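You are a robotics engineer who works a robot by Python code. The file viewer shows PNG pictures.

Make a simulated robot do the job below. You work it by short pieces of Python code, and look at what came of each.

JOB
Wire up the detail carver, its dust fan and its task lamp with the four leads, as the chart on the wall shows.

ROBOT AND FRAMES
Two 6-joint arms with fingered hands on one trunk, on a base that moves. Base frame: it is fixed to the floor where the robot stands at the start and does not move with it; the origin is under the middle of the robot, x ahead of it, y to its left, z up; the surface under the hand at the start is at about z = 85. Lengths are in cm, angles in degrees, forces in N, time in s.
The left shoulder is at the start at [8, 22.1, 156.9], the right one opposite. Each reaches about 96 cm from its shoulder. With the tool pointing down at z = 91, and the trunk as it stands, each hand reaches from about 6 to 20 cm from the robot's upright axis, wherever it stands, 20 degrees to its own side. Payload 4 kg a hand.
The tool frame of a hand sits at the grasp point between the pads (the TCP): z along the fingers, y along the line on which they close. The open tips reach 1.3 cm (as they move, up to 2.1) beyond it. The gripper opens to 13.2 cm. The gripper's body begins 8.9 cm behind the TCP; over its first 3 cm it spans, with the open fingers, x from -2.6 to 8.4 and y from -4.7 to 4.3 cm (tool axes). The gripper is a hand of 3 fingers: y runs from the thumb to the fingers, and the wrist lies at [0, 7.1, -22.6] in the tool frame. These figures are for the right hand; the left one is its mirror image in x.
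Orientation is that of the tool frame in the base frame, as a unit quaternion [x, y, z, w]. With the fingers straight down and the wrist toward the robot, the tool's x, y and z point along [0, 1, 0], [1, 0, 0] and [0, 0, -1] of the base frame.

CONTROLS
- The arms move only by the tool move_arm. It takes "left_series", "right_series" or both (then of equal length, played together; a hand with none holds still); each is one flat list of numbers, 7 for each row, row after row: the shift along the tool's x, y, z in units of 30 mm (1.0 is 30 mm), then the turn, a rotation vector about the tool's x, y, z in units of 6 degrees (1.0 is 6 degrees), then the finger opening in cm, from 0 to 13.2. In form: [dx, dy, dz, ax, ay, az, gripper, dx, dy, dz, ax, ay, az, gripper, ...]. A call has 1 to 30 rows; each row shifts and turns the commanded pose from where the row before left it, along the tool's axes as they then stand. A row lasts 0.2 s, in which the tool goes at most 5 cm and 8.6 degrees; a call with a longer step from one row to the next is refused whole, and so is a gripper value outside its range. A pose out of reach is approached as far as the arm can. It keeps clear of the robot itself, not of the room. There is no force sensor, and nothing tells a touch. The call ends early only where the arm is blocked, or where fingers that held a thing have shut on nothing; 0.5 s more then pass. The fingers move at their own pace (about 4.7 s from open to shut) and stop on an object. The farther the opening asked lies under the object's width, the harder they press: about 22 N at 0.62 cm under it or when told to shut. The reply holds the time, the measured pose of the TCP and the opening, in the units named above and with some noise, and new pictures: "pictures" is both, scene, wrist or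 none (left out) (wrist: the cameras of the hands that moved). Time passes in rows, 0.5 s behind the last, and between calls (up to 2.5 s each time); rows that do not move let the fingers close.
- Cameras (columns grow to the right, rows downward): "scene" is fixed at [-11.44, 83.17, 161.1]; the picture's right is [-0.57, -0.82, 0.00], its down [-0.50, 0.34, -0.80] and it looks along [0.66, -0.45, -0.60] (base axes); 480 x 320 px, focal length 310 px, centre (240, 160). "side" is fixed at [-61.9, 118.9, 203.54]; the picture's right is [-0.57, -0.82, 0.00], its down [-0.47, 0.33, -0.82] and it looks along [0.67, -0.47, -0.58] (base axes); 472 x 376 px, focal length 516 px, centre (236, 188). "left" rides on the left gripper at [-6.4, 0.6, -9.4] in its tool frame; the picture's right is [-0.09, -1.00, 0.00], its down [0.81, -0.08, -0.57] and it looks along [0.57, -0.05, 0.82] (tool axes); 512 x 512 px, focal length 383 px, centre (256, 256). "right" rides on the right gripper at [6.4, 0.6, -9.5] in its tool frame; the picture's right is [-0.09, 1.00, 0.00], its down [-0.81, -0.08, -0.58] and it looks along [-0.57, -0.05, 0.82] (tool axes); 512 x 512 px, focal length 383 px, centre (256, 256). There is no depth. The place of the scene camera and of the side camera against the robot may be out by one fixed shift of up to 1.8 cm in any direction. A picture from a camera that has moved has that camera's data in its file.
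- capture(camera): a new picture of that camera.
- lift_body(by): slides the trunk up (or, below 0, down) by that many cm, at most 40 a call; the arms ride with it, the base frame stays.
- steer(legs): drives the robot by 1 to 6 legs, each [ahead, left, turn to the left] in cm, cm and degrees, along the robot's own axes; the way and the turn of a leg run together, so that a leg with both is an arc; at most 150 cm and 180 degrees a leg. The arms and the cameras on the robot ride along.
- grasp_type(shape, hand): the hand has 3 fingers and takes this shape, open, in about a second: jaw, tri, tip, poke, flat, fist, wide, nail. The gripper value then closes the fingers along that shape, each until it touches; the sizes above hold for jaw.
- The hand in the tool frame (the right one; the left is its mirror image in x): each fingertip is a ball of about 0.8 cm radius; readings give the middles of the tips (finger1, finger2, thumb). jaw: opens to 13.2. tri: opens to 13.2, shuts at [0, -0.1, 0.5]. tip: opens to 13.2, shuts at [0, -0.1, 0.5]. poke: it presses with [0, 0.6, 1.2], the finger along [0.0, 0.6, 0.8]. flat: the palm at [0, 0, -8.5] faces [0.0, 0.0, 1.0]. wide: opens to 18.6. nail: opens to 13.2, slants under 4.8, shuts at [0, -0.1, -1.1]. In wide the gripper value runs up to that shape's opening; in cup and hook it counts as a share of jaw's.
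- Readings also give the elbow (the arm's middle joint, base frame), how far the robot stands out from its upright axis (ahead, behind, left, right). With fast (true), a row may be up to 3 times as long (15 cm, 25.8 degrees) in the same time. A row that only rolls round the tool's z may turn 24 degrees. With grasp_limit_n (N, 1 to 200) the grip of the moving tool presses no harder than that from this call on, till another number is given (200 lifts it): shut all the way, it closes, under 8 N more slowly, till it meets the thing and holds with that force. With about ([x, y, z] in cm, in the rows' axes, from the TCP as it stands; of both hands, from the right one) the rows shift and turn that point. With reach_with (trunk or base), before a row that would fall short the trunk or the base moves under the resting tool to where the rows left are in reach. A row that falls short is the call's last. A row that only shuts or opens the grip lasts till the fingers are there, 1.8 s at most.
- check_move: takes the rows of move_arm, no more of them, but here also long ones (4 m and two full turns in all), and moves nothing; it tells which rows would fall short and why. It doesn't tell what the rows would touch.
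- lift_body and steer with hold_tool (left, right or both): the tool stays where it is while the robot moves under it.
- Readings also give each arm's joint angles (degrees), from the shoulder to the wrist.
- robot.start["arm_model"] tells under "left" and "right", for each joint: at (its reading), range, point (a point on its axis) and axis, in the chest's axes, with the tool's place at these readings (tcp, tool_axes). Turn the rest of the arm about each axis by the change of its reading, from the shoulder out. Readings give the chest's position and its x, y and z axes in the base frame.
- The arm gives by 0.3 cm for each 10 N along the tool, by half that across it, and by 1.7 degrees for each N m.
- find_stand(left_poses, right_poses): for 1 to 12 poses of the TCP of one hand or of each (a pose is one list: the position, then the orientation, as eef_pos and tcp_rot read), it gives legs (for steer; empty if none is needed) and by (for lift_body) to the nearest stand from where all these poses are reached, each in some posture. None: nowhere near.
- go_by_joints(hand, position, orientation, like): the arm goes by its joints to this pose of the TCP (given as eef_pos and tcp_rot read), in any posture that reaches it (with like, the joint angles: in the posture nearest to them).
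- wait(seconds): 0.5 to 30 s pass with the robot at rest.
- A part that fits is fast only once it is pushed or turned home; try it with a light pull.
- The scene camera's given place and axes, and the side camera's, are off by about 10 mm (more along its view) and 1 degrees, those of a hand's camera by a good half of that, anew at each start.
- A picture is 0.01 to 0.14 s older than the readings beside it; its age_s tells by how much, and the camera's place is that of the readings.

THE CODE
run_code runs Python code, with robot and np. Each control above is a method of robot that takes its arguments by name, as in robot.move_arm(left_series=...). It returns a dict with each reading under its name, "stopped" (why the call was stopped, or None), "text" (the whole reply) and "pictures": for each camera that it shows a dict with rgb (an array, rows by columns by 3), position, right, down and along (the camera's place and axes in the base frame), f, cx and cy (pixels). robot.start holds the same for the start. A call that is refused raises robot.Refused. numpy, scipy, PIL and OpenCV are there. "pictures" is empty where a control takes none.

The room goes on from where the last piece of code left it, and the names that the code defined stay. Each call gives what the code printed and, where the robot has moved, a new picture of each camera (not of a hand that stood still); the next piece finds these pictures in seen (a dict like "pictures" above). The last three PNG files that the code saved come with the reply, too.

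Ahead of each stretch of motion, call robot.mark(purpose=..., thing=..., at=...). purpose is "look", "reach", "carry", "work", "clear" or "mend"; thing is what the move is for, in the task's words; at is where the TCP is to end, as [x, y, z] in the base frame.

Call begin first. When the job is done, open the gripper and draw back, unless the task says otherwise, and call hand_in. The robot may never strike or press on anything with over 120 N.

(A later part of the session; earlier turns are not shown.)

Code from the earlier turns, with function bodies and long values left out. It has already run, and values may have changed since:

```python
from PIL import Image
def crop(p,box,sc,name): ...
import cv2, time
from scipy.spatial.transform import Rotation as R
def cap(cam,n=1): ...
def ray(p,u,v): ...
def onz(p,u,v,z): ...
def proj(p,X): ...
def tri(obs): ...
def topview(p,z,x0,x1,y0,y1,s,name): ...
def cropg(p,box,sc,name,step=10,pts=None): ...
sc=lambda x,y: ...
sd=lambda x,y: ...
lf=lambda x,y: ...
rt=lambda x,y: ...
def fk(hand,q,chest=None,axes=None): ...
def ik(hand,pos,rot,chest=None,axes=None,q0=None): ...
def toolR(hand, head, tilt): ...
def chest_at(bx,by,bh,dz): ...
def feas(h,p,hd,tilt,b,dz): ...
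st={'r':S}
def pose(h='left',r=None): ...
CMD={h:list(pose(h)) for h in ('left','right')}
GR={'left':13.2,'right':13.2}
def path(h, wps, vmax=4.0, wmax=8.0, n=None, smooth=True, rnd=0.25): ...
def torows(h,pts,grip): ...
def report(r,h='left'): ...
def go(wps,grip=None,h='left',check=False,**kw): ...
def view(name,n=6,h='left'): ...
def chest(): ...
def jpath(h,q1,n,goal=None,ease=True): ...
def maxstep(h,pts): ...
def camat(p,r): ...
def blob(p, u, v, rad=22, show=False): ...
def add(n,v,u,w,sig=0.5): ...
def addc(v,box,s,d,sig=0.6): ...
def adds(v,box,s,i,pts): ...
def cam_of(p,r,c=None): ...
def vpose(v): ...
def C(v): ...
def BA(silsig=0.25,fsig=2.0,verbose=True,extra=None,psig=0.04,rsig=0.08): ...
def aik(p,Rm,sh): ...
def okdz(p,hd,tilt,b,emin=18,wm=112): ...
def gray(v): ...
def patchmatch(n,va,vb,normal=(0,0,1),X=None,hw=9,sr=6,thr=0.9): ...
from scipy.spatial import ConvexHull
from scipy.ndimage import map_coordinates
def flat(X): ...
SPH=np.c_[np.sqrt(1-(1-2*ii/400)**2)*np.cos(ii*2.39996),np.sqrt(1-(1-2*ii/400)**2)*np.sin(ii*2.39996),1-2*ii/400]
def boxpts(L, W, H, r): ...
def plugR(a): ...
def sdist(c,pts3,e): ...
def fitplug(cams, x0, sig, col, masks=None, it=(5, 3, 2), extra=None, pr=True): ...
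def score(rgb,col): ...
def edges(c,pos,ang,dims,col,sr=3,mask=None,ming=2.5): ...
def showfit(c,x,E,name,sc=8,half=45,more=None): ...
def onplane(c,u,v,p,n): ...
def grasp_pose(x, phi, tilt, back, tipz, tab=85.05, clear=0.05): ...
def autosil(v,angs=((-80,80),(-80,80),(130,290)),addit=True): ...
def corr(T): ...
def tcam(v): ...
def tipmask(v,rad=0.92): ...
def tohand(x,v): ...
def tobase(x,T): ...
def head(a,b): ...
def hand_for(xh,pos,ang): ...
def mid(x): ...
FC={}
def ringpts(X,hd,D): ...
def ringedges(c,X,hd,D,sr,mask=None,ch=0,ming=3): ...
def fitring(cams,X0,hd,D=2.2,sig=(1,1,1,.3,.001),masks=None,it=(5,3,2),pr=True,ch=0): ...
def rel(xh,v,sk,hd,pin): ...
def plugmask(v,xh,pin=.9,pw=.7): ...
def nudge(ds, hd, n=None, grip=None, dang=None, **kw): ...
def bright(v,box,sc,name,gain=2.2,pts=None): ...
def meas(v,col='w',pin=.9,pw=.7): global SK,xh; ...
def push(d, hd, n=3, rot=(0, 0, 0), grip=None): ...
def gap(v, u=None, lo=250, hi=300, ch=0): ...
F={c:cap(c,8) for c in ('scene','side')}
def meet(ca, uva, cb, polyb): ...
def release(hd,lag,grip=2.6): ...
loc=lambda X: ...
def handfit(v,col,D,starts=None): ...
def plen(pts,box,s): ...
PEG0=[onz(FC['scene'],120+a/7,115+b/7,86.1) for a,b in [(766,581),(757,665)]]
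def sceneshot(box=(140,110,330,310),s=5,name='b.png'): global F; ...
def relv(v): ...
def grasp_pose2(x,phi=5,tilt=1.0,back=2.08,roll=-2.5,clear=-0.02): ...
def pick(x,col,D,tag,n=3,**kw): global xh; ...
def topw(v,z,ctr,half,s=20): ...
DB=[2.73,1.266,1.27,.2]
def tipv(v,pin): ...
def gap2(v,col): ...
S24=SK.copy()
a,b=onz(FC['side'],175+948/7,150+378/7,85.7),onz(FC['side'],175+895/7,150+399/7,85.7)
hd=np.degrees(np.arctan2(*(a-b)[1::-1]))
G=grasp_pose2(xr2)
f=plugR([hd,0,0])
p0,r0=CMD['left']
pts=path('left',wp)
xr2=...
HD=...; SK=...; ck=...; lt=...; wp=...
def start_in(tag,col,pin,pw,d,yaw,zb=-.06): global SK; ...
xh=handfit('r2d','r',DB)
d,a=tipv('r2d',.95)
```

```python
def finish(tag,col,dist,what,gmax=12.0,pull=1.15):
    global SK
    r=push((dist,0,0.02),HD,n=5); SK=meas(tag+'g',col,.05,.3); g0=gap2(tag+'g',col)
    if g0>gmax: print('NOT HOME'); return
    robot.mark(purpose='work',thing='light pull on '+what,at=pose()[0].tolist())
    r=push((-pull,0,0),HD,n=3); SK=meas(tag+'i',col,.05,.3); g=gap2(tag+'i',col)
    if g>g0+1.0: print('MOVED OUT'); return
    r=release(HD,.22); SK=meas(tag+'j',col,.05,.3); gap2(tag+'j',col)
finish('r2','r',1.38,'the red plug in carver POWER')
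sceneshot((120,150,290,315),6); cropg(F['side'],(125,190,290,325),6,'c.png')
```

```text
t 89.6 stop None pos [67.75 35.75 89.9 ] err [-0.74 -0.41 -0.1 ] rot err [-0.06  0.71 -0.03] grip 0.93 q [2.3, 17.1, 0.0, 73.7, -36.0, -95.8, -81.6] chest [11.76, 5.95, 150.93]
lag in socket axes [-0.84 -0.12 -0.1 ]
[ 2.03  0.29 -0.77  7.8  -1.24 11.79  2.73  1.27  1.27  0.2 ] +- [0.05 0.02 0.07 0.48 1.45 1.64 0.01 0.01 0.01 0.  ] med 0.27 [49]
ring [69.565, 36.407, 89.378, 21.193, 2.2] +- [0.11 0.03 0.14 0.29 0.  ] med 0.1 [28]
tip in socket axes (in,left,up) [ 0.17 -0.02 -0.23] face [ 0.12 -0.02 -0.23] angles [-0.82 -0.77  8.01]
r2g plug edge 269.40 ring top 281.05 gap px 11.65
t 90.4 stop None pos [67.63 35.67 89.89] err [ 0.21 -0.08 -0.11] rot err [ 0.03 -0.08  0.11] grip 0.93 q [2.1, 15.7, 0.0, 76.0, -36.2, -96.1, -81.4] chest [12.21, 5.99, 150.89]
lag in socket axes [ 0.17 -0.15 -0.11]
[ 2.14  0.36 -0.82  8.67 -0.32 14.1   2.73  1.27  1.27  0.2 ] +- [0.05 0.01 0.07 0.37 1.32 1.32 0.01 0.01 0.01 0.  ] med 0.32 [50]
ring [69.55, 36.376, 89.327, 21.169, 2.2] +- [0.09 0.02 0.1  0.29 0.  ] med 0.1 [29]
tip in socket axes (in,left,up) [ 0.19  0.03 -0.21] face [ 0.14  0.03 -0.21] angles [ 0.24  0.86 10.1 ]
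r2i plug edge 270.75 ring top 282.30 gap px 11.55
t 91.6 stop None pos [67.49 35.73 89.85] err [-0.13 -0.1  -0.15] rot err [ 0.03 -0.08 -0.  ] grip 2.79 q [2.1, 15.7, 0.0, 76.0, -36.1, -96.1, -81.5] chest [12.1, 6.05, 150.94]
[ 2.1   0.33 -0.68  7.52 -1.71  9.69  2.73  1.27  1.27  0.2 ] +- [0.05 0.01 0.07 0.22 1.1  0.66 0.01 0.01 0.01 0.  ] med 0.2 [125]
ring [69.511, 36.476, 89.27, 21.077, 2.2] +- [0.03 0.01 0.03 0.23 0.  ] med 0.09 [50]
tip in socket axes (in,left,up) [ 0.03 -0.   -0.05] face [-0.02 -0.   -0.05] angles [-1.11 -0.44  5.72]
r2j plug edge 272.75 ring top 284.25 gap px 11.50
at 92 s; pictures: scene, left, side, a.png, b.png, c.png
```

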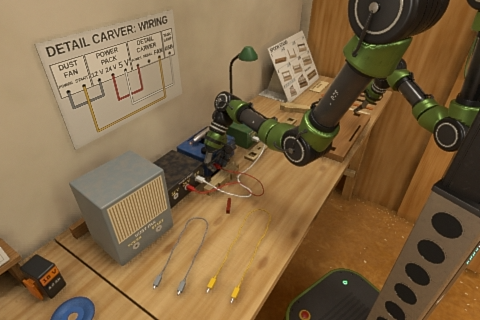

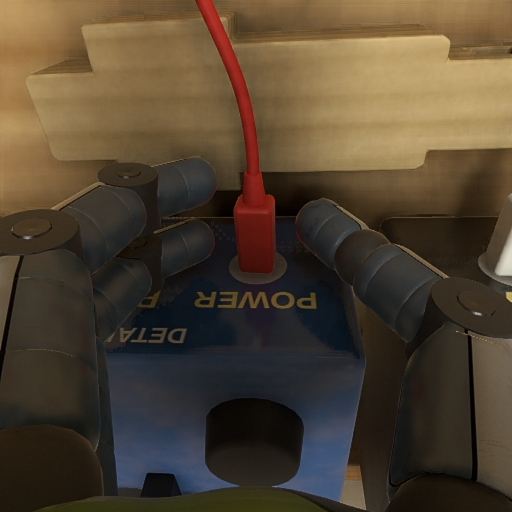

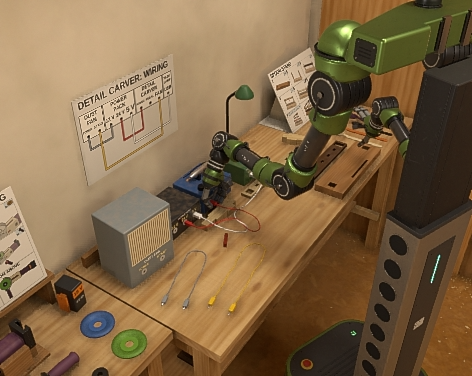

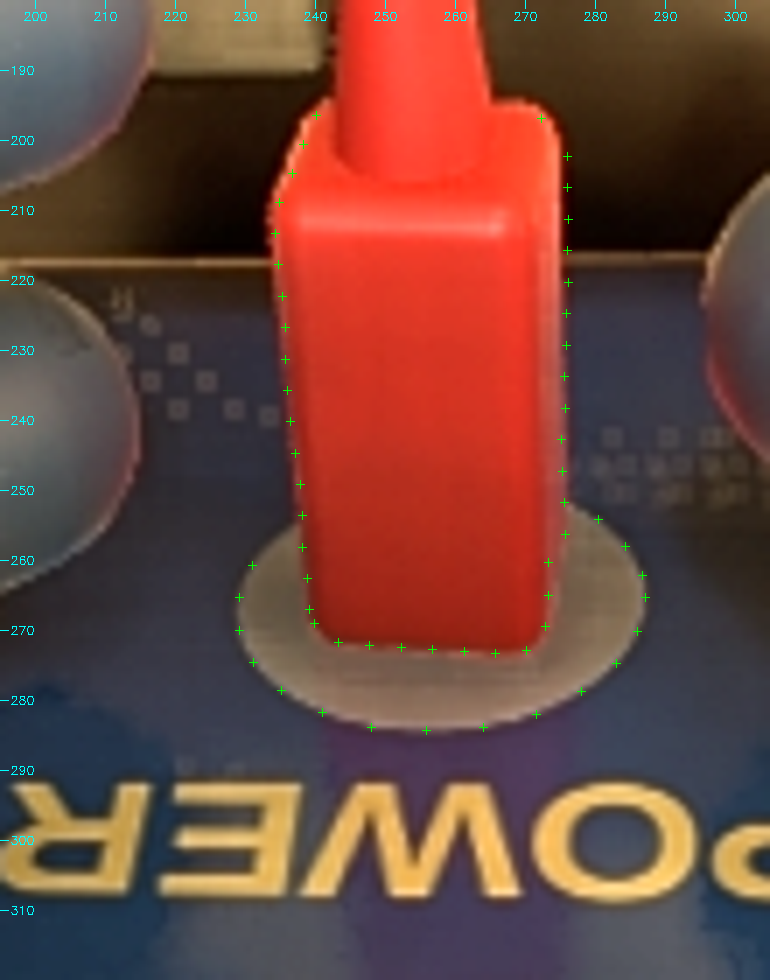

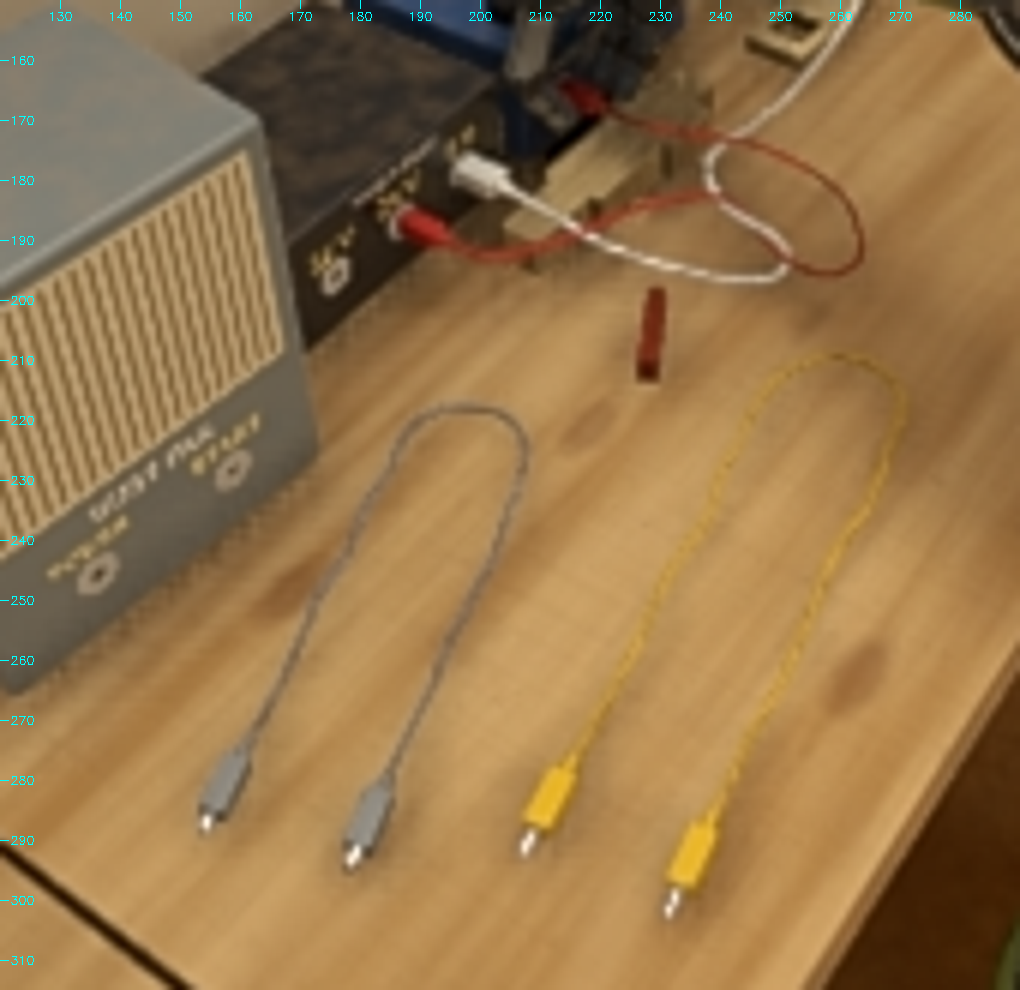

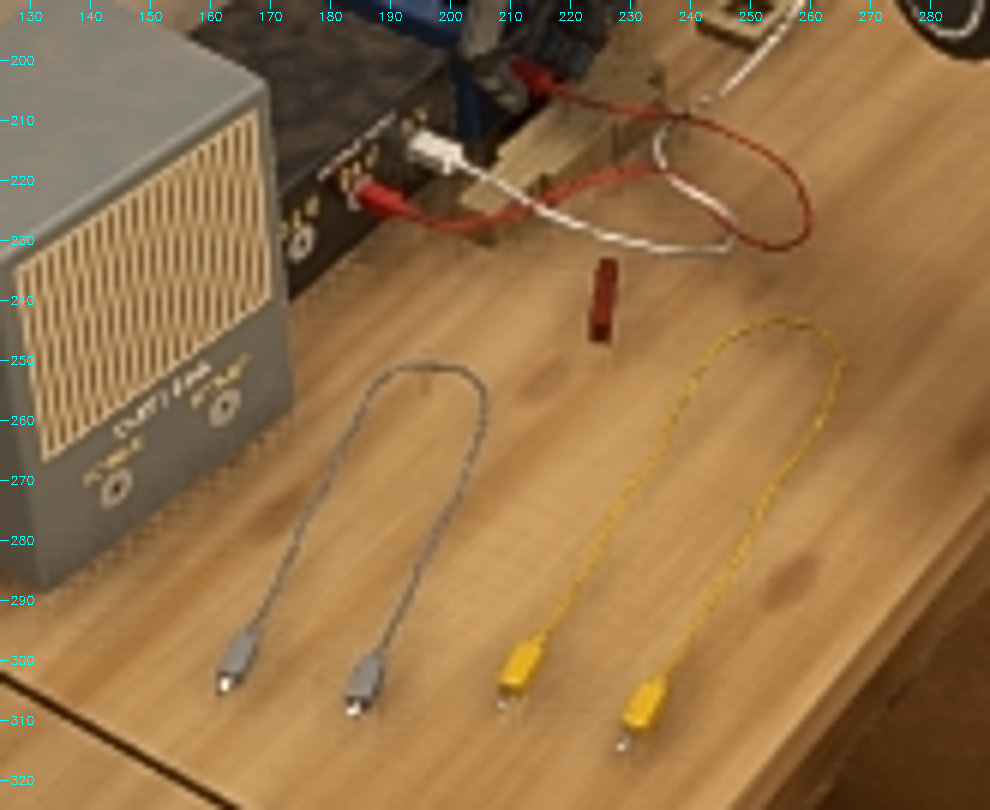

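```python
SC=lambda x,y,z=85.7:onz(FC['scene'],120+x/6,150+y/6,z)
SD=lambda x,y,z=85.7:onz(FC['side'],125+x/6,190+y/6,z)
PL={}
for n,(a,b,c,d) in dict(g1=((211,812),(246,747),(229,675),(253,627)),g2=((357,846),(388,780),(357,700),(380,649)),y1=((534,824),(574,757),(510,692),(541,638)),y2=((681,885),(713,816),(633,730),(662,676))).items():
    A,B,Cc,D=SC(*a),SC(*b),SD(*c),SD(*d); h1=np.degrees(np.arctan2(*(A-B)[1::-1]));h2=np.degrees(np.arctan2(*(Cc-D)[1::-1])); print(n,A,Cc,h1,h2); PL[n]=np.array([*(A+Cc)/2,(h1+h2)/2,0,0,*DB])
GREY=np.array([SC(*p,85.3) for p in [(248,745),(290,670),(320,590),(355,540),(385,465),(415,420),(470,405),(515,422),(527,470),(505,520),(480,590),(440,660),(415,720),(390,778)]])
YEL=np.array([SC(*p,85.3) for p in [(576,756),(635,660),(670,570),(705,530),(745,425),(775,380),(835,355),(890,375),(905,415),(885,460),(872,510),(830,565),(790,670),(745,740),(715,815)]])
for c in (GREY,YEL): print(np.linalg.norm(np.diff(c,axis=0),axis=1).sum())
fl,fr=SC(15,692,85.3),SC(319,443,85.3); print('fan front',fl,fr,head(fr,fl),SD(45,588,85.3),SD(293,410,85.3))
fn=plugR([head(fr,fl),0,0])[:,0]
fPOW=onplane(FC['scene'],120+98/6,150+574/6,fl,fn); fST=onplane(FC['scene'],120+232/6,150+470/6,fl,fn); print(fPOW,fST,onplane(FC['scene'],120+260/6,150+118/6,fl,fn))
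print(SC(98,574,89.35),SC(232,470,89.35))
def resamp(c,l=1.5):
    s=np.r_[0,np.cumsum(np.linalg.norm(np.diff(c,axis=0),axis=1))]; n=int(round(s[-1]/l)); t=np.linspace(0,s[-1],n+1); return np.stack([np.interp(t,s,c[:,k]) for k in range(3)],1)
def simcord(X,way,fixed_end=False,EI=55,mu=.7,steps=8):
    # X: nodes from the held plug's front; way: (pos,heading) of the held plug's face
    X=X.copy(); N=len(X); l=np.linalg.norm(np.diff(X,axis=0),axis=1).mean()
    D2=np.diff(np.eye(N),2,axis=0); k=np.full(N-2,EI/l**3); k[-2:]*=30; K=np.kron(D2.T@(k[:,None]*D2),np.eye(3)); w=np.full(N,l); w[-3:]*=8
    W=np.array([[*p,h] for p,h in way]); s=np.r_[0,np.cumsum(np.maximum(np.linalg.norm(np.diff(W[:,:3],axis=0),axis=1),np.abs(np.diff(W[:,3]))/6))]
    fx=[0,1,2]+([N-3,N-2,N-1] if fixed_end else []); fr_=np.array([3*i+j for i in range(N) if i not in fx for j in range(3)]); Nn=w*(X[:,2]<85.4); hist=[]; lam=np.zeros(N-1)
    es=[i for i in range(N-1) if not(i in fx and i+1 in fx)]; D1=np.diff(np.eye(N),axis=0)
    for t in np.r_[np.arange(0,s[-1],.25),[s[-1]]*10]:
        q=np.array([np.interp(t,s,W[:,j]) for j in range(4)]); f=np.array([np.cos(np.radians(q[3])),np.sin(np.radians(q[3])),0]); X0=X.copy()
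        for i in range(3): X[i]=q[:3]-f*(l*i)
        for it in range(steps):
            dx=X-X0; c=np.full((N,3),.3); c[:,:2]+=(mu*Nn/np.sqrt((dx[:,:2]**2).sum(1)+(.05 if it<2 else .004)**2))[:,None]
            pen=np.maximum(85.3-X[:,2],0); g=(K@X.ravel()).reshape(N,3)+c*dx; g[:,2]+=w-100*pen; c[:,2]+=100*(pen>0)+1
            H=K+np.diag(c.ravel())+np.kron(D1.T@((np.maximum(lam,0)/l)[:,None]*D1),np.eye(3)); e=np.diff(X,axis=0); L=np.linalg.norm(e,axis=1); J=np.zeros((N-1,3*N))
            for i in es: J[i,3*i:3*i+3]=-e[i]/L[i]; J[i,3*i+3:3*i+6]=e[i]/L[i]
            Jf=J[es][:,fr_]; sol=np.linalg.solve(np.block([[H[np.ix_(fr_,fr_)],Jf.T],[Jf,-1e-5*np.eye(len(es))]]),np.r_[-g.ravel()[fr_],(l-L)[es]])
            st_=sol[:len(fr_)]; st_*=min(1,.5/np.abs(st_).max()); X.ravel()[fr_]+=st_; lam[es]=sol[len(fr_):]
        Nn=.5*Nn+.5*100*np.clip(85.3-X[:,2],0,.3); hist.append(X.copy())
    return np.array(hist)
PEGP=np.linspace(PEG0[0],PEG0[1],8)-[0,0,.5]
def pegdist(h):
    m=np.concatenate([h,(h[:,1:]+h[:,:-1])/2],1); return np.linalg.norm(m[:,:,None]-PEGP,axis=3).min((1,2))
def drawsim(hs,name):
    ims=[]
    for h in hs:
        im=np.full((480,560,3),235,np.uint8); T=lambda P:np.c_[(85-np.atleast_2d(P)[:,1])*8,(78-np.atleast_2d(P)[:,0])*8].astype(np.int32)
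        cv2.polylines(im,[T(np.array([fl+fn*14,fl,fr,fr+fn*14]))],True,(90,90,90),2); cv2.polylines(im,[T(np.array([[60.5,60],[75,23]]))],False,(0,0,150),2); cv2.polylines(im,[T(PEGP)],False,(200,0,0),8)
        for i in np.linspace(0,len(h)-1,9).astype(int):
            for a,b in zip(h[i][:-1],h[i][1:]): cv2.line(im,tuple(T(a)[0]),tuple(T(b)[0]),(0,int(200*i/len(h)),int(255-255*i/len(h))),3 if a[2]<86.5 else 1)
        cv2.putText(im,'%.1f'%pegdist(h).min(),(5,20),0,.7,(0,0,0),2); ims.append(im)
    if len(ims)%2: ims.append(ims[0]*0)
    Image.fromarray(np.vstack([np.hstack(ims[i:i+2]) for i in range(0,len(ims),2)])).save(name)
S12=S24+lt*5.5; S12[2]=89.33; n21=plugR([21.1,0,0])[:,0]; print(S12)
XG=resamp(np.r_[[PL['g1'][:3]],GREY,[PL['g2'][:3]]]); g0=(PL['g1'][:3],PL['g1'][3]); end=[(S12-n21*1.5,21),(S12,21)]
ways=[[g0,((40,71,91),120),((47,62,95),60),((56,54,93),21)]+end,
      [g0,((40,70,95),120),((46,60,105),70),((57,54,103),21)]+end,
      [g0,((39,71,90),115),((42,62,92),55),((47,53,91),21)]+end,
      [g0,((39,72,90),105),((43,67,92),30),((50,57,92),0),((58,54,90),15)]+end]
t0=time.time(); hs=[simcord(XG,w) for w in ways]; print(time.time()-t0); drawsim(hs,'a.png')
```

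```text
g1 [38.66 73.22 85.7 ] [38.96 73.14 85.7 ] 128.96726337319478 129.89698511741528
g2 [33.54 68.72 85.7 ] [33.78 68.73 85.7 ] 128.6808431942161 129.9192836326773
y1 [30.01 61.98 85.7 ] [29.78 62.22 85.7 ] 119.18616114181893 123.03090481973334
y2 [24.03 58.32 85.7 ] [24.18 58.62 85.7 ] 121.539944688235 122.55851513829558
47.60522005435756
60.42331817411729
fan front [49.87 78.22 85.3 ] [55.46 60.09 85.3 ] 17.126297860983925 [50.18 77.9  85.3 ] [54.45 60.63 85.3 ]
[51.48 73.   88.35] [53.88 65.21 88.16] [ 55.54  59.82 107.3 ]
[50.62 73.1  89.35] [52.82 65.46 89.35]
[62.49 55.59 89.33]
2.0023365020751953
at 92 s; pictures: a.png
```

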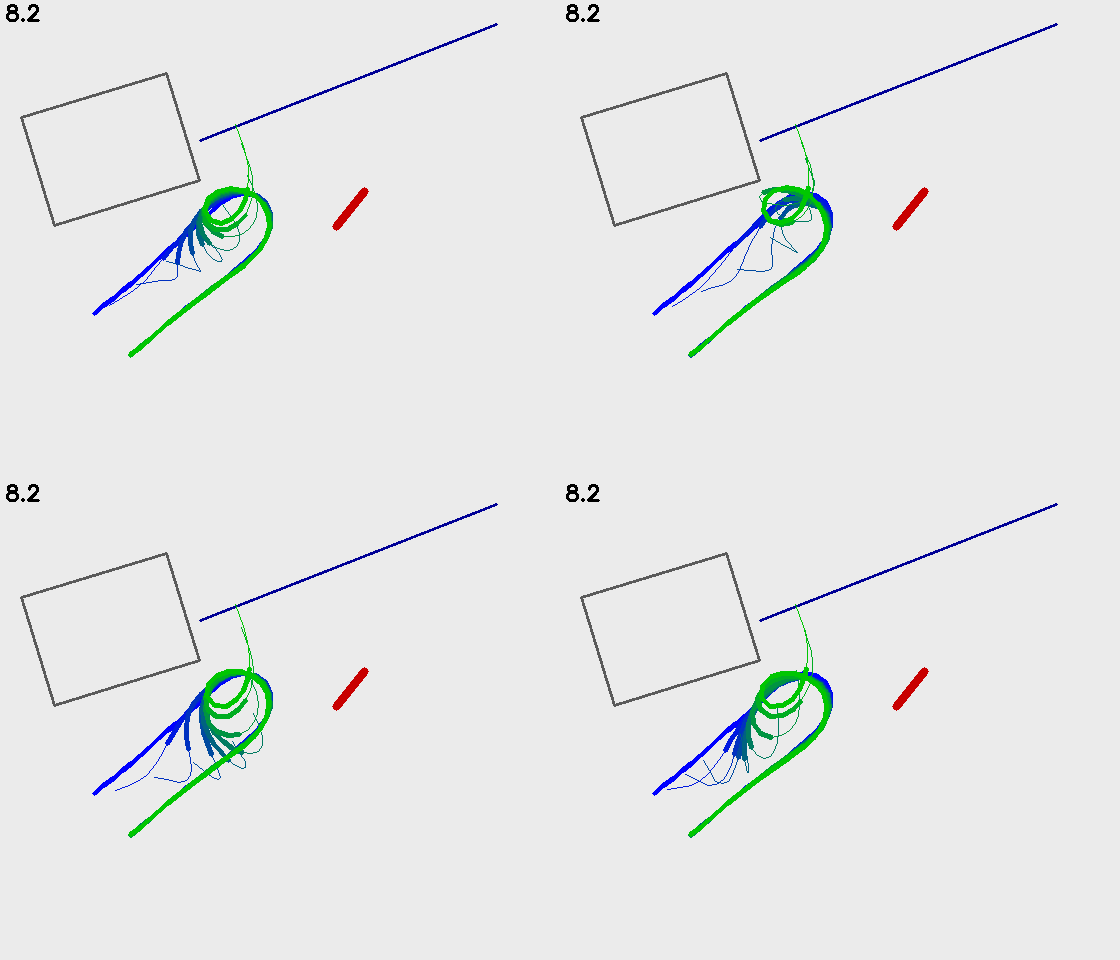

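```python
def toolRR(hd,tilt,roll): return R.from_rotvec(plugR([hd,0,0])[:,0]*np.radians(roll)).as_matrix()@toolR('left',hd,tilt)
for dz in (-2,0,1.5):
    sh=np.array([12.1+7.45,6+22,157+dz]); print('dz',dz)
    for n,tilt in (('g1',1),('g2',5),('y1',1),('y2',5)):
        G=grasp_pose2(PL[n],phi=6,tilt=tilt,back=2.2,roll=-4); Gp=grasp_pose2(PL[n],phi=6,tilt=tilt,back=3,roll=-9)
        print('  ',n,np.round(aik(*G,sh)),np.round(aik(Gp[0]+[0,0,2.8],Gp[1],sh)))
    print('  ',[np.round(aik(np.array(p),toolRR(*a),sh)) for p,a in [((60.5,54.8,90),(13,1,2)),((48.5,72.5,90),(7,7,0)),((50.7,65,90),(7,7,0)),((71.6,25.3,90),(13,1,-5)),((68,24,95),(13,1,-5))]])
print(aik(*pose(),np.array([12.1+7.45,28,151])))
cropg(F['side'],(190,120,260,215),10,'a.png'); cropg(F['scene'],(195,80,265,175),10,'b.png')
p,r_=pose()
for c in ('scene','side'): print(c,proj(FC[c],np.array([p,p+r_@[0,0,-9],p+r_@[0,2.6,-17.2],p+r_@[0,7.06,-22.56]])),FC[c]['f']/((p+[0,0,17]-FC[c]['position'])@FC[c]['along']))
```

```text
dz -2
   g1 [ 30. 103.] [ 48. 108.]
   g2 [ 53. 109.] [ 66. 111.]
   y1 [ 69. 110.] [ 80. 111.]
   y2 [ 80. 106.] [ 89. 107.]
   [array([58., 77.]), array([59., 53.]), array([69., 59.]), array([39., 92.]), array([ 61., 104.])]
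dz 0
   g1 [20. 97.] [ 43. 104.]
   g2 [ 48. 105.] [ 61. 108.]
   y1 [ 65. 106.] [ 76. 108.]
   y2 [ 75. 103.] [ 85. 104.]
   [array([53., 75.]), array([55., 50.]), array([64., 56.]), array([33., 88.]), array([ 57., 101.])]
dz 1.5
   g1 [ 6. 89.] [ 38. 101.]
   g2 [ 43. 102.] [ 58. 105.]
   y1 [ 61. 104.] [ 73. 105.]
   y2 [ 72. 101.] [ 82. 102.]
   [array([49., 72.]), array([51., 47.]), array([61., 54.]), array([27., 85.]), array([54., 99.])]
(np.float64(62.23184397827614), np.float64(95.23598416548035))
scene [[217.56 165.83]
 [215.75 146.9 ]
 [219.42 124.33]
 [227.76 105.23]] 2.968488785923669
side [[214.24 202.45]
 [212.95 183.39]
 [216.85 161.58]
 [224.92 143.38]] 2.8583135338366157
at 92 s; pictures: a.png, b.png
```

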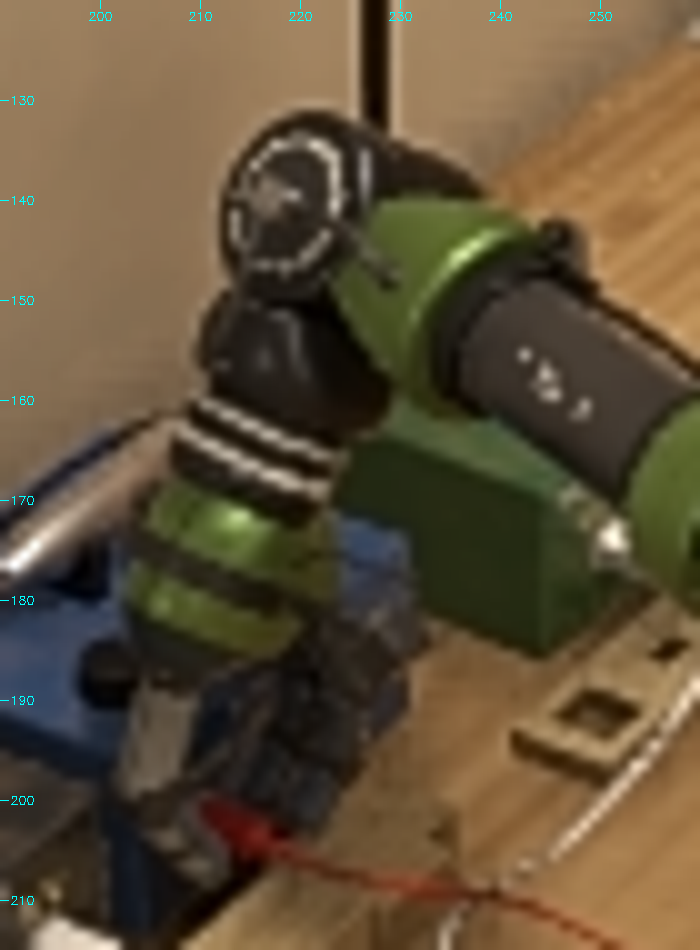

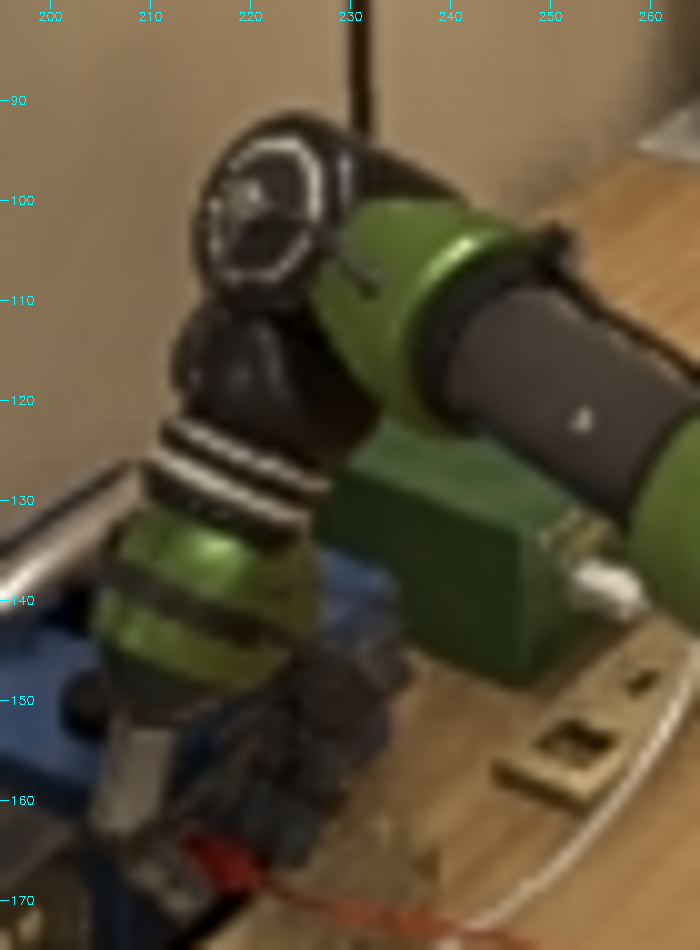

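```python
FH=15.5; FR=np.array([54.7,60.3,85.1])
HB=[((1.2,2.2,.5),.85),((-1.2,2.2,.5),.85),((0,-2.2,.4),.85),((1.2,4.7,-3.8),1.4),((-1.2,4.7,-3.8),1.4),((0,-4.7,-3.8),1.4),((1.3,3,-8.5),1.55),((0,-2,-10.4),2.75),((0,1.7,-10.4),2.75),((0,0,-13.5),3.05),((0,2.6,-17.2),3.1),((0,4.3,-19.3),3.5),((0,7.06,-22.56),5.4),((-6.6,.6,-10.8),2.3),((2.9,.3,.8),.3)]
def fanclear(T):
    Q=plugR([FH,0,0]); o=[]
    for c,rad in HB:
        q=Q.T@(T[0]+T[1]@np.array(c)-FR); e=np.maximum(-q,q-[15,18.6,22.2]); o.append((np.linalg.norm(np.maximum(e,0)) if e.max()>0 else e.max())-rad)
    return round(min(o),2),int(np.argmin(o))
def runpts(pts,grip):
    r=robot.move_arm(left_series=torows('left',pts,grip)); CMD['left']=list(pts[-1]); GR['left']=float(np.ravel(grip)[-1]); report(r)
    if r['stopped']: print(r['text'])
    return r
def safego(wp,grip=None,minc=.8,**kw):
    pts=path('left',wp,**kw); g=GR['left'] if grip is None else grip
    ck=robot.check_move(left_series=torows('left',pts,g))['text']; c=min(fanclear(T) for T in pts); print(len(pts),ck.split('\n')[0],'fan',c)
    if ck.startswith('every') and c[0]>=minc: return runpts(pts,g)
    print('NOT MOVED')
G=grasp_pose2(PL['g1'],phi=6,tilt=1,back=2.15,roll=-6); print(fanclear(G))
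Gp=grasp_pose2(PL['g1'],phi=6,tilt=1,back=3,roll=-9); Gp=(Gp[0]+[0,0,2.8],Gp[1])
robot.mark(purpose='clear',thing='lift off the red plug',at=(pose()[0]+[0,0,4.5]).tolist())
r=robot.lift_body(by=4.5); CMD['left'][0]=CMD['left'][0]+[0,0,4.5]; report(r)
robot.mark(purpose='reach',thing='grey lead, first plug',at=G[0].tolist())
wp=[((53,47,95),toolRR(50,1,-10)),((43,60,93),toolRR(95,1,-16)),Gp]
r=safego(wp,2.6)
if r:
    view('g1'); xg1,E=fitplug([C('g1')],PL['g1'],[.8,.8,.03,10,.5,.5,.2,.1,.1,.03],'g',it=(12,8,5,3,2),masks=[tipmask('g1')]); showfit(C('g1'),xg1,E[0],'a.png',7,60)
```

```text
(np.float64(1.39), 12)
t 92.6 stop None pos [67.54 35.69 94.47] err [-0.08 -0.14 -0.03] rot err [ 0.03 -0.08 -0.  ] grip 2.62 q [2.1, 15.7, 0.0, 75.8, -36.1, -95.9, -81.4] chest [12.11, 5.99, 155.29]
16 every row is in reach fan (np.float64(3.59), 12)
t 96.4 stop None pos [40.82 70.57 89.08] err [ 0.16 -0.23 -0.25] rot err [-0.12 -0.05 -0.04] grip 2.62 q [60.8, 20.6, 0.0, 60.3, -16.0, -107.6, -28.1] chest [12.09, 6.22, 155.49]
[ 38.5   73.43  85.7  130.51  -0.11   0.23   2.7    1.26   1.38   0.21] +- [0.02 0.03 0.03 0.34 0.5  0.47 0.07 0.02 0.07 0.03] med 0.21 [96]
at 96 s; pictures: scene, right, left, side, a.png
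```

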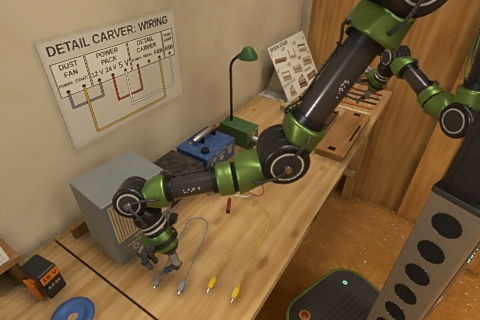

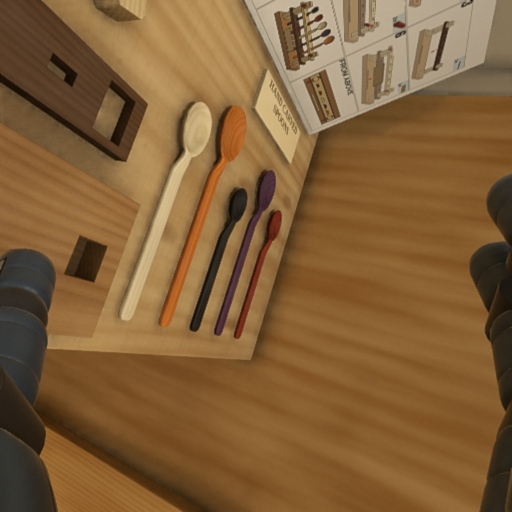

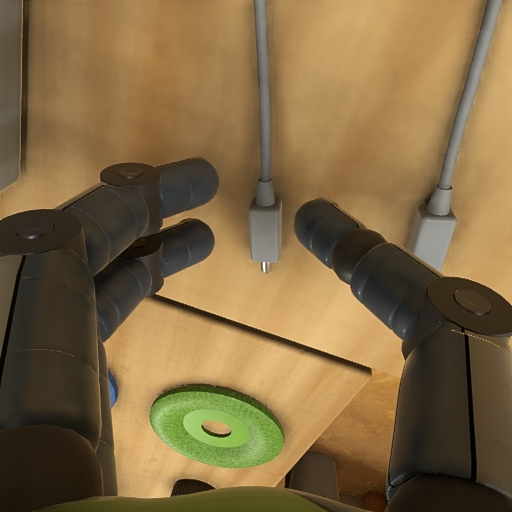

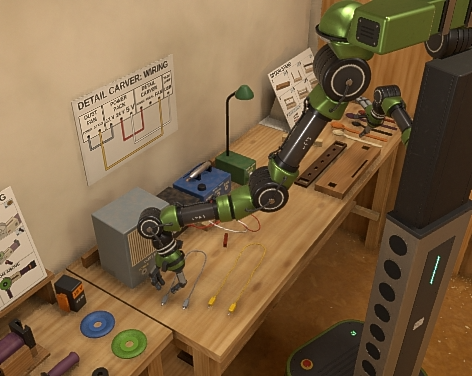

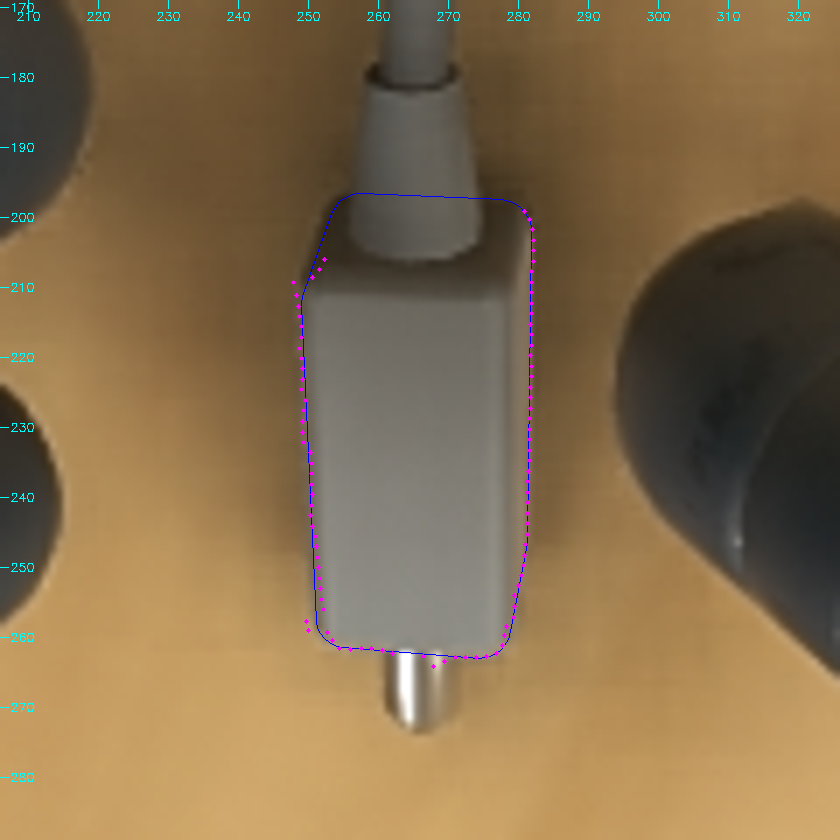

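```python
a,b=onz(C('g1'),22,5,85.4),onz(C('g1'),19,172,85.4); print(a,b,head(a,b),plugR([FH,0,0]).T@(a-FR),plugR([FH,0,0]).T@(b-FR))
xg1,E=fitplug([C('g1')],[*xg1[:4],0,0,*DB],[.8,.8,.08,10,.5,.5,.01,.01,.01,.005],'g',masks=[tipmask('g1')])
xg2,E=fitplug([C('g1')],PL['g2']+np.r_[xg1[:3]-PL['g1'][:3],np.zeros(7)],[.8,.8,.03,5,.5,.5,.01,.01,.01,.005],'g',it=(8,5,3,2),masks=[tipmask('g1')])
kw=dict(phi=6,tilt=1,back=2.15,roll=-5,clear=-.1); G=grasp_pose2(xg1,**kw); print(G[0],fanclear(G)); go([corr(G)],check=True)
if fanclear(G)[0]>.8 and (plugR([FH,0,0]).T@(b-FR))[0]>-.3:
    y=pick(xg1,'g',DB,'g1',**kw)
```

```text
[51.31 71.5  85.4 ] [49.41 78.17 85.4 ] 15.913745694486977 [-0.27 11.7   0.3 ] [-0.32 18.63  0.3 ]
[ 38.5   73.44  85.74 130.38  -0.1    0.24   2.73   1.27   1.27   0.2 ] +- [0.03 0.04 0.07 0.31 0.49 0.44 0.01 0.01 0.01 0.  ] med 0.22 [98]
[ 33.43  68.89  85.74 130.98  -0.03  -0.07   2.73   1.27   1.27   0.2 ] +- [0.02 0.02 0.03 0.56 0.49 0.46 0.01 0.01 0.01 0.  ] med 0.1 [53]
[39.86 71.77 86.32] (np.float64(1.17), 12)
1 every row is in reach
left fingertips at the last pose, as now bent (base frame): [[42.1, 72.1, 86.1], [40.8, 74.2, 86.2], [37.9, 70.7, 85.9]]
at 96 s; pictures: scene, side
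```

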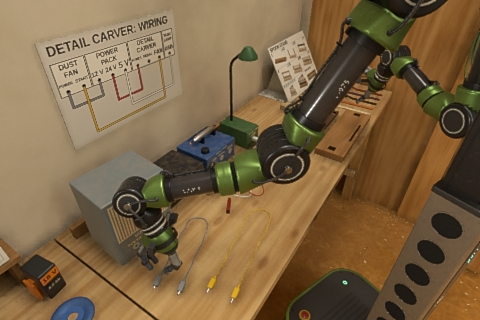

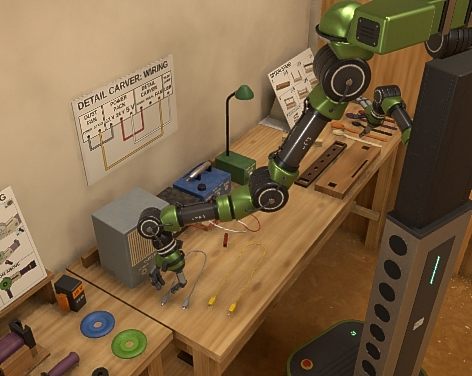

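```python
FH=15.9; FR=FR-plugR([FH,0,0])[:,0]*.25
y=pick(xg1,'g',DB,'g1',**kw)
```

```text
t 97.5 stop None pos [39.98 71.91 86.56] err [ 0.28 -0.09 -0.01] rot err [-0.46 -0.07  0.03] grip 2.13 q [61.8, 28.2, 0.0, 43.2, -16.7, -102.5, -26.1] chest [12.19, 6.05, 155.31]
[ 2.06  0.29 -0.75  6.38 -0.91  5.16  2.73  1.27  1.27  0.2 ] +- [0.04 0.01 0.06 0.22 0.49 0.38 0.01 0.01 0.01 0.  ] med 0.2 [126]
[[-3.54 -1.76  0.41]
 [-1.14 -2.04  0.39]
 [-1.91  1.8   0.32]]
t 98.6 stop None pos [39.8  71.96 86.51] err [ 0.1  -0.04 -0.06] rot err [-0.56 -0.02  0.03] grip 0.79 q [61.8, 28.2, 0.0, 43.2, -16.8, -102.5, -26.1] chest [12.18, 6.19, 155.34]
[[-1.16, 0.87, 0.49], [1.24, 1.13, 0.55], [0.01, -1.14, 0.28]]
in hand [ 2.37  0.43 -1.1   9.09 -1.16  8.05  2.73  1.26  1.27  0.2 ] score 28.4 tips [[-3.7, -0.65, 0.64], [-1.37, -1.28, 0.71], [-2.23, 1.17, 0.62]]
at 99 s; pictures: scene, left, side, a.png
```

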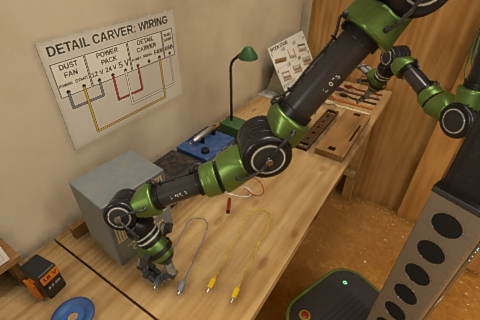

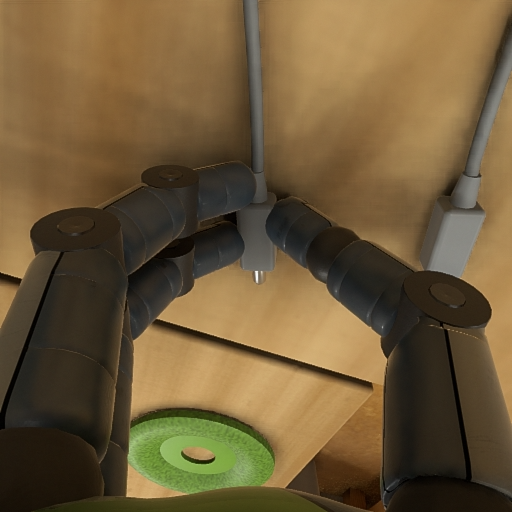

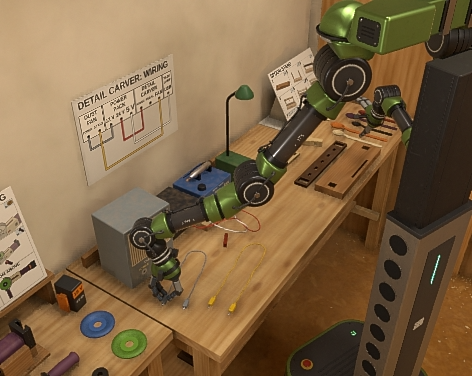

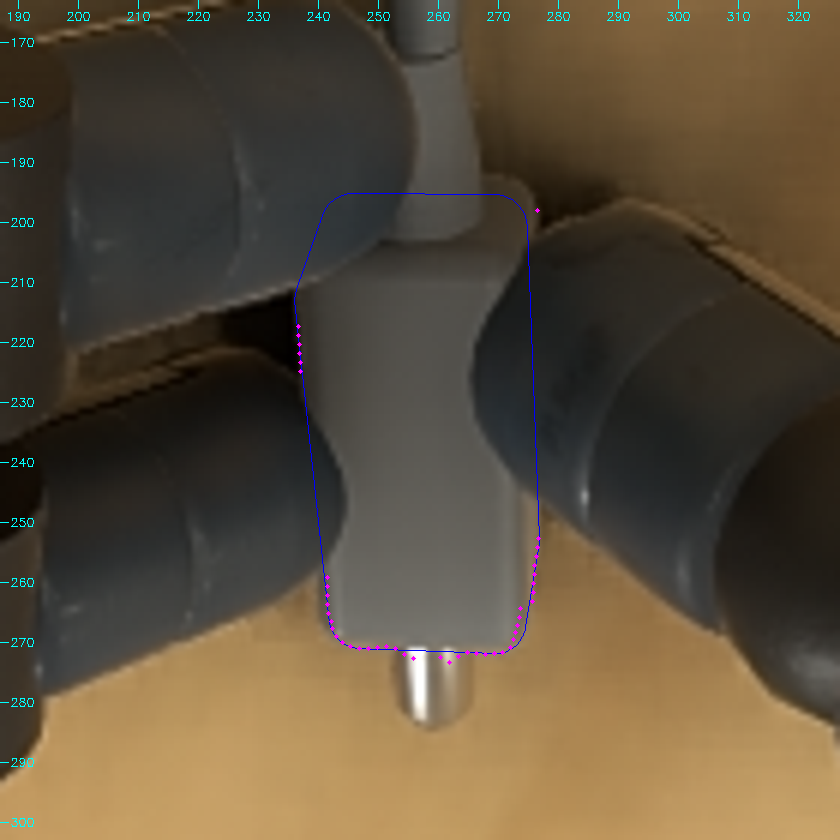

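```python
edges_score=edges
def edges(c,pos,ang,dims,col,sr=3,mask=None,ming=2.5):
    if col!='c': return edges_score(c,pos,ang,dims,col,sr,mask,ming)
    Rm=plugR(ang); uv=proj(c,boxpts(*dims)@Rm.T+pos); h=ConvexHull(uv); poly=uv[np.r_[h.vertices,h.vertices[0]]]
    sl=np.r_[0,np.cumsum(np.linalg.norm(np.diff(poly,axis=0),axis=1))]; t=np.arange(0,sl[-1],1.2)
    P=lambda t:np.c_[np.interp(t%sl[-1],sl,poly[:,0]),np.interp(t%sl[-1],sl,poly[:,1])]
    q=P(t); tg=P(t+.7)-P(t-.7); nr=np.c_[tg[:,1],-tg[:,0]]; nr/=np.linalg.norm(nr,axis=1)[:,None]
    rel=ConvexHull(proj(c,np.r_[SPH*.42+[-dims[0]-.2,0,0],SPH*.42+[-dims[0]-1.5,0,0]]@Rm.T+pos)).equations
    pin=ConvexHull(proj(c,np.r_[SPH*.33+[0,0,0],SPH*.33+[1,0,0]]@Rm.T+pos)).equations
    im=c['rgb'].astype(np.float32); ds=np.arange(-sr,sr+.01,.1); out=[]
    for a,nn in zip(q,nr):
        if (rel[:,:2]@a+rel[:,2]).max()<1 or (pin[:,:2]@a+pin[:,2]).max()<0: continue
        if a.min()<3 or a.max()>509 or (mask is not None and mask[int(a[1]),int(a[0])]): continue
        pp=a+ds[:,None]*nn
        f=lambda z:np.stack([map_coordinates(im[...,k],[z[:,1]-.5,z[:,0]-.5],order=1) for k in range(3)],1)
        g=np.linalg.norm(sum(f(pp-k*nn)-f(pp+k*nn) for k in (.3,.6,.9,1.2))/6,axis=1)
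        ks=[k for k in range(1,len(ds)-1) if g[k]>=g[max(0,k-10):k+11].max() and g[k]>max(3,.5*g.max())]
        if ks: out.append(pp[ks[-1]])
    return np.array(out).reshape(-1,2)
SIGH=[.5,.5,.3,5,1.5,15,.01,.01,.01,.005]
for v,x0 in (('r1e',[2.03,.24,-.76,8.9,-1,6]),('r1j',[1.83,.02,-.93,9.4,-1,11]),('r2e',[2.08,.37,-.71,9,-1,11]),('r2j',[2.1,.33,-.68,7.5,-1,10]),('g1b',[2.08,.37,-.73,8,-1,9])):
    x,E=fitplug([tcam(v)],[*x0,*DB],SIGH,'c',masks=[tipmask(v)],it=(3,2,2))
xh=x; showfit(tcam('g1b'),xh,E[0],'c.png',6,70)
HD=21.1; nn=plugR([HD,0,0])[:,0]; lt=plugR([HD,0,0])[:,1]; SK=S12.copy(); xb=tobase(xh,pose()); ro=xh[5]
print('final',fanclear(hand_for(xh,SK,(HD,0,ro+2))))
wp=[hand_for(xh,xb[:3]+[.3,-1.5,3.5],(xb[3]-6,0,ro-11)),hand_for(xh,(43,61,93),(68,0,ro-8)),hand_for(xh,(51,52.5,92),(25,0,ro)),hand_for(xh,SK-nn*1.6,(HD,0,ro+2))]
if abs(xh[2]+.75)<.15:
    robot.mark(purpose='carry',thing='grey lead to the power pack 12 V socket',at=hand_for(xh,SK,(HD,0,ro+2))[0].tolist())
    r=safego(wp,vmax=3,minc=.6)
    if r: SK=meas('g1d','c',.95,.4); sceneshot((120,150,290,315),6)
```

```text
[ 1.91  0.25 -0.56  8.99 -0.44  6.69  2.73  1.27  1.27  0.2 ] +- [0.05 0.01 0.06 0.26 1.33 1.04 0.01 0.01 0.01 0.  ] med 0.11 [58]
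[ 1.72  0.   -0.79  9.39 -1.34  9.82  2.73  1.27  1.27  0.2 ] +- [0.04 0.01 0.06 0.18 1.01 0.68 0.01 0.01 0.01 0.  ] med 0.11 [149]
[ 1.95  0.34 -0.49  7.82 -0.94  8.39  2.73  1.27  1.27  0.2 ] +- [0.05 0.01 0.06 0.43 1.45 1.03 0.01 0.01 0.01 0.  ] med 0.1 [43]
[ 2.1   0.33 -0.67  8.51 -1.23 10.21  2.73  1.27  1.27  0.2 ] +- [0.05 0.01 0.06 0.18 1.04 0.66 0.01 0.01 0.01 0.  ] med 0.12 [147]
[ 2.05  0.36 -0.73  7.64 -0.86  8.45  2.73  1.27  1.27  0.2 ] +- [0.05 0.01 0.06 0.29 1.33 0.99 0.01 0.01 0.01 0.  ] med 0.19 [50]
final (np.float64(1.01), 5)
19 every row is in reach fan (np.float64(1.11), 5)
t 103.2 stop None pos [58.95 54.18 89.94] err [-0.13  0.03 -0.08] rot err [-0.3  -0.15 -0.01] grip 0.44 q [24.0, 10.6, 0.0, 74.3, -41.8, -78.5, -94.2] chest [12.21, 6.02, 155.38]
numpy/_core/fromnumeric.py:3860: RuntimeWarning: Mean of empty slice.
  return _methods._mean(a, axis=axis, dtype=dtype,
numpy/_core/_methods.py:144: RuntimeWarning: invalid value encountered in scalar divide
  ret = ret.dtype.type(ret / rcount)
[ 2.05  0.36 -0.73  7.64 -1.    8.45  2.73  1.27  1.27  0.2 ] +- [ 0.5   0.5   0.3   5.    1.5  15.    0.01  0.01  0.01  0.01] med nan [0]
ring [62.488, 55.59, 89.33, 21.1, 2.2] +- [1.  1.  1.  0.3 0. ] med nan [0]
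tip in socket axes (in,left,up) [-0.76  0.07 -0.08] face [-1.71  0.07 -0.08] angles [-0.   -0.1  10.11]
at 103 s; pictures: scene, left, side, c.png, a.png, b.png
```

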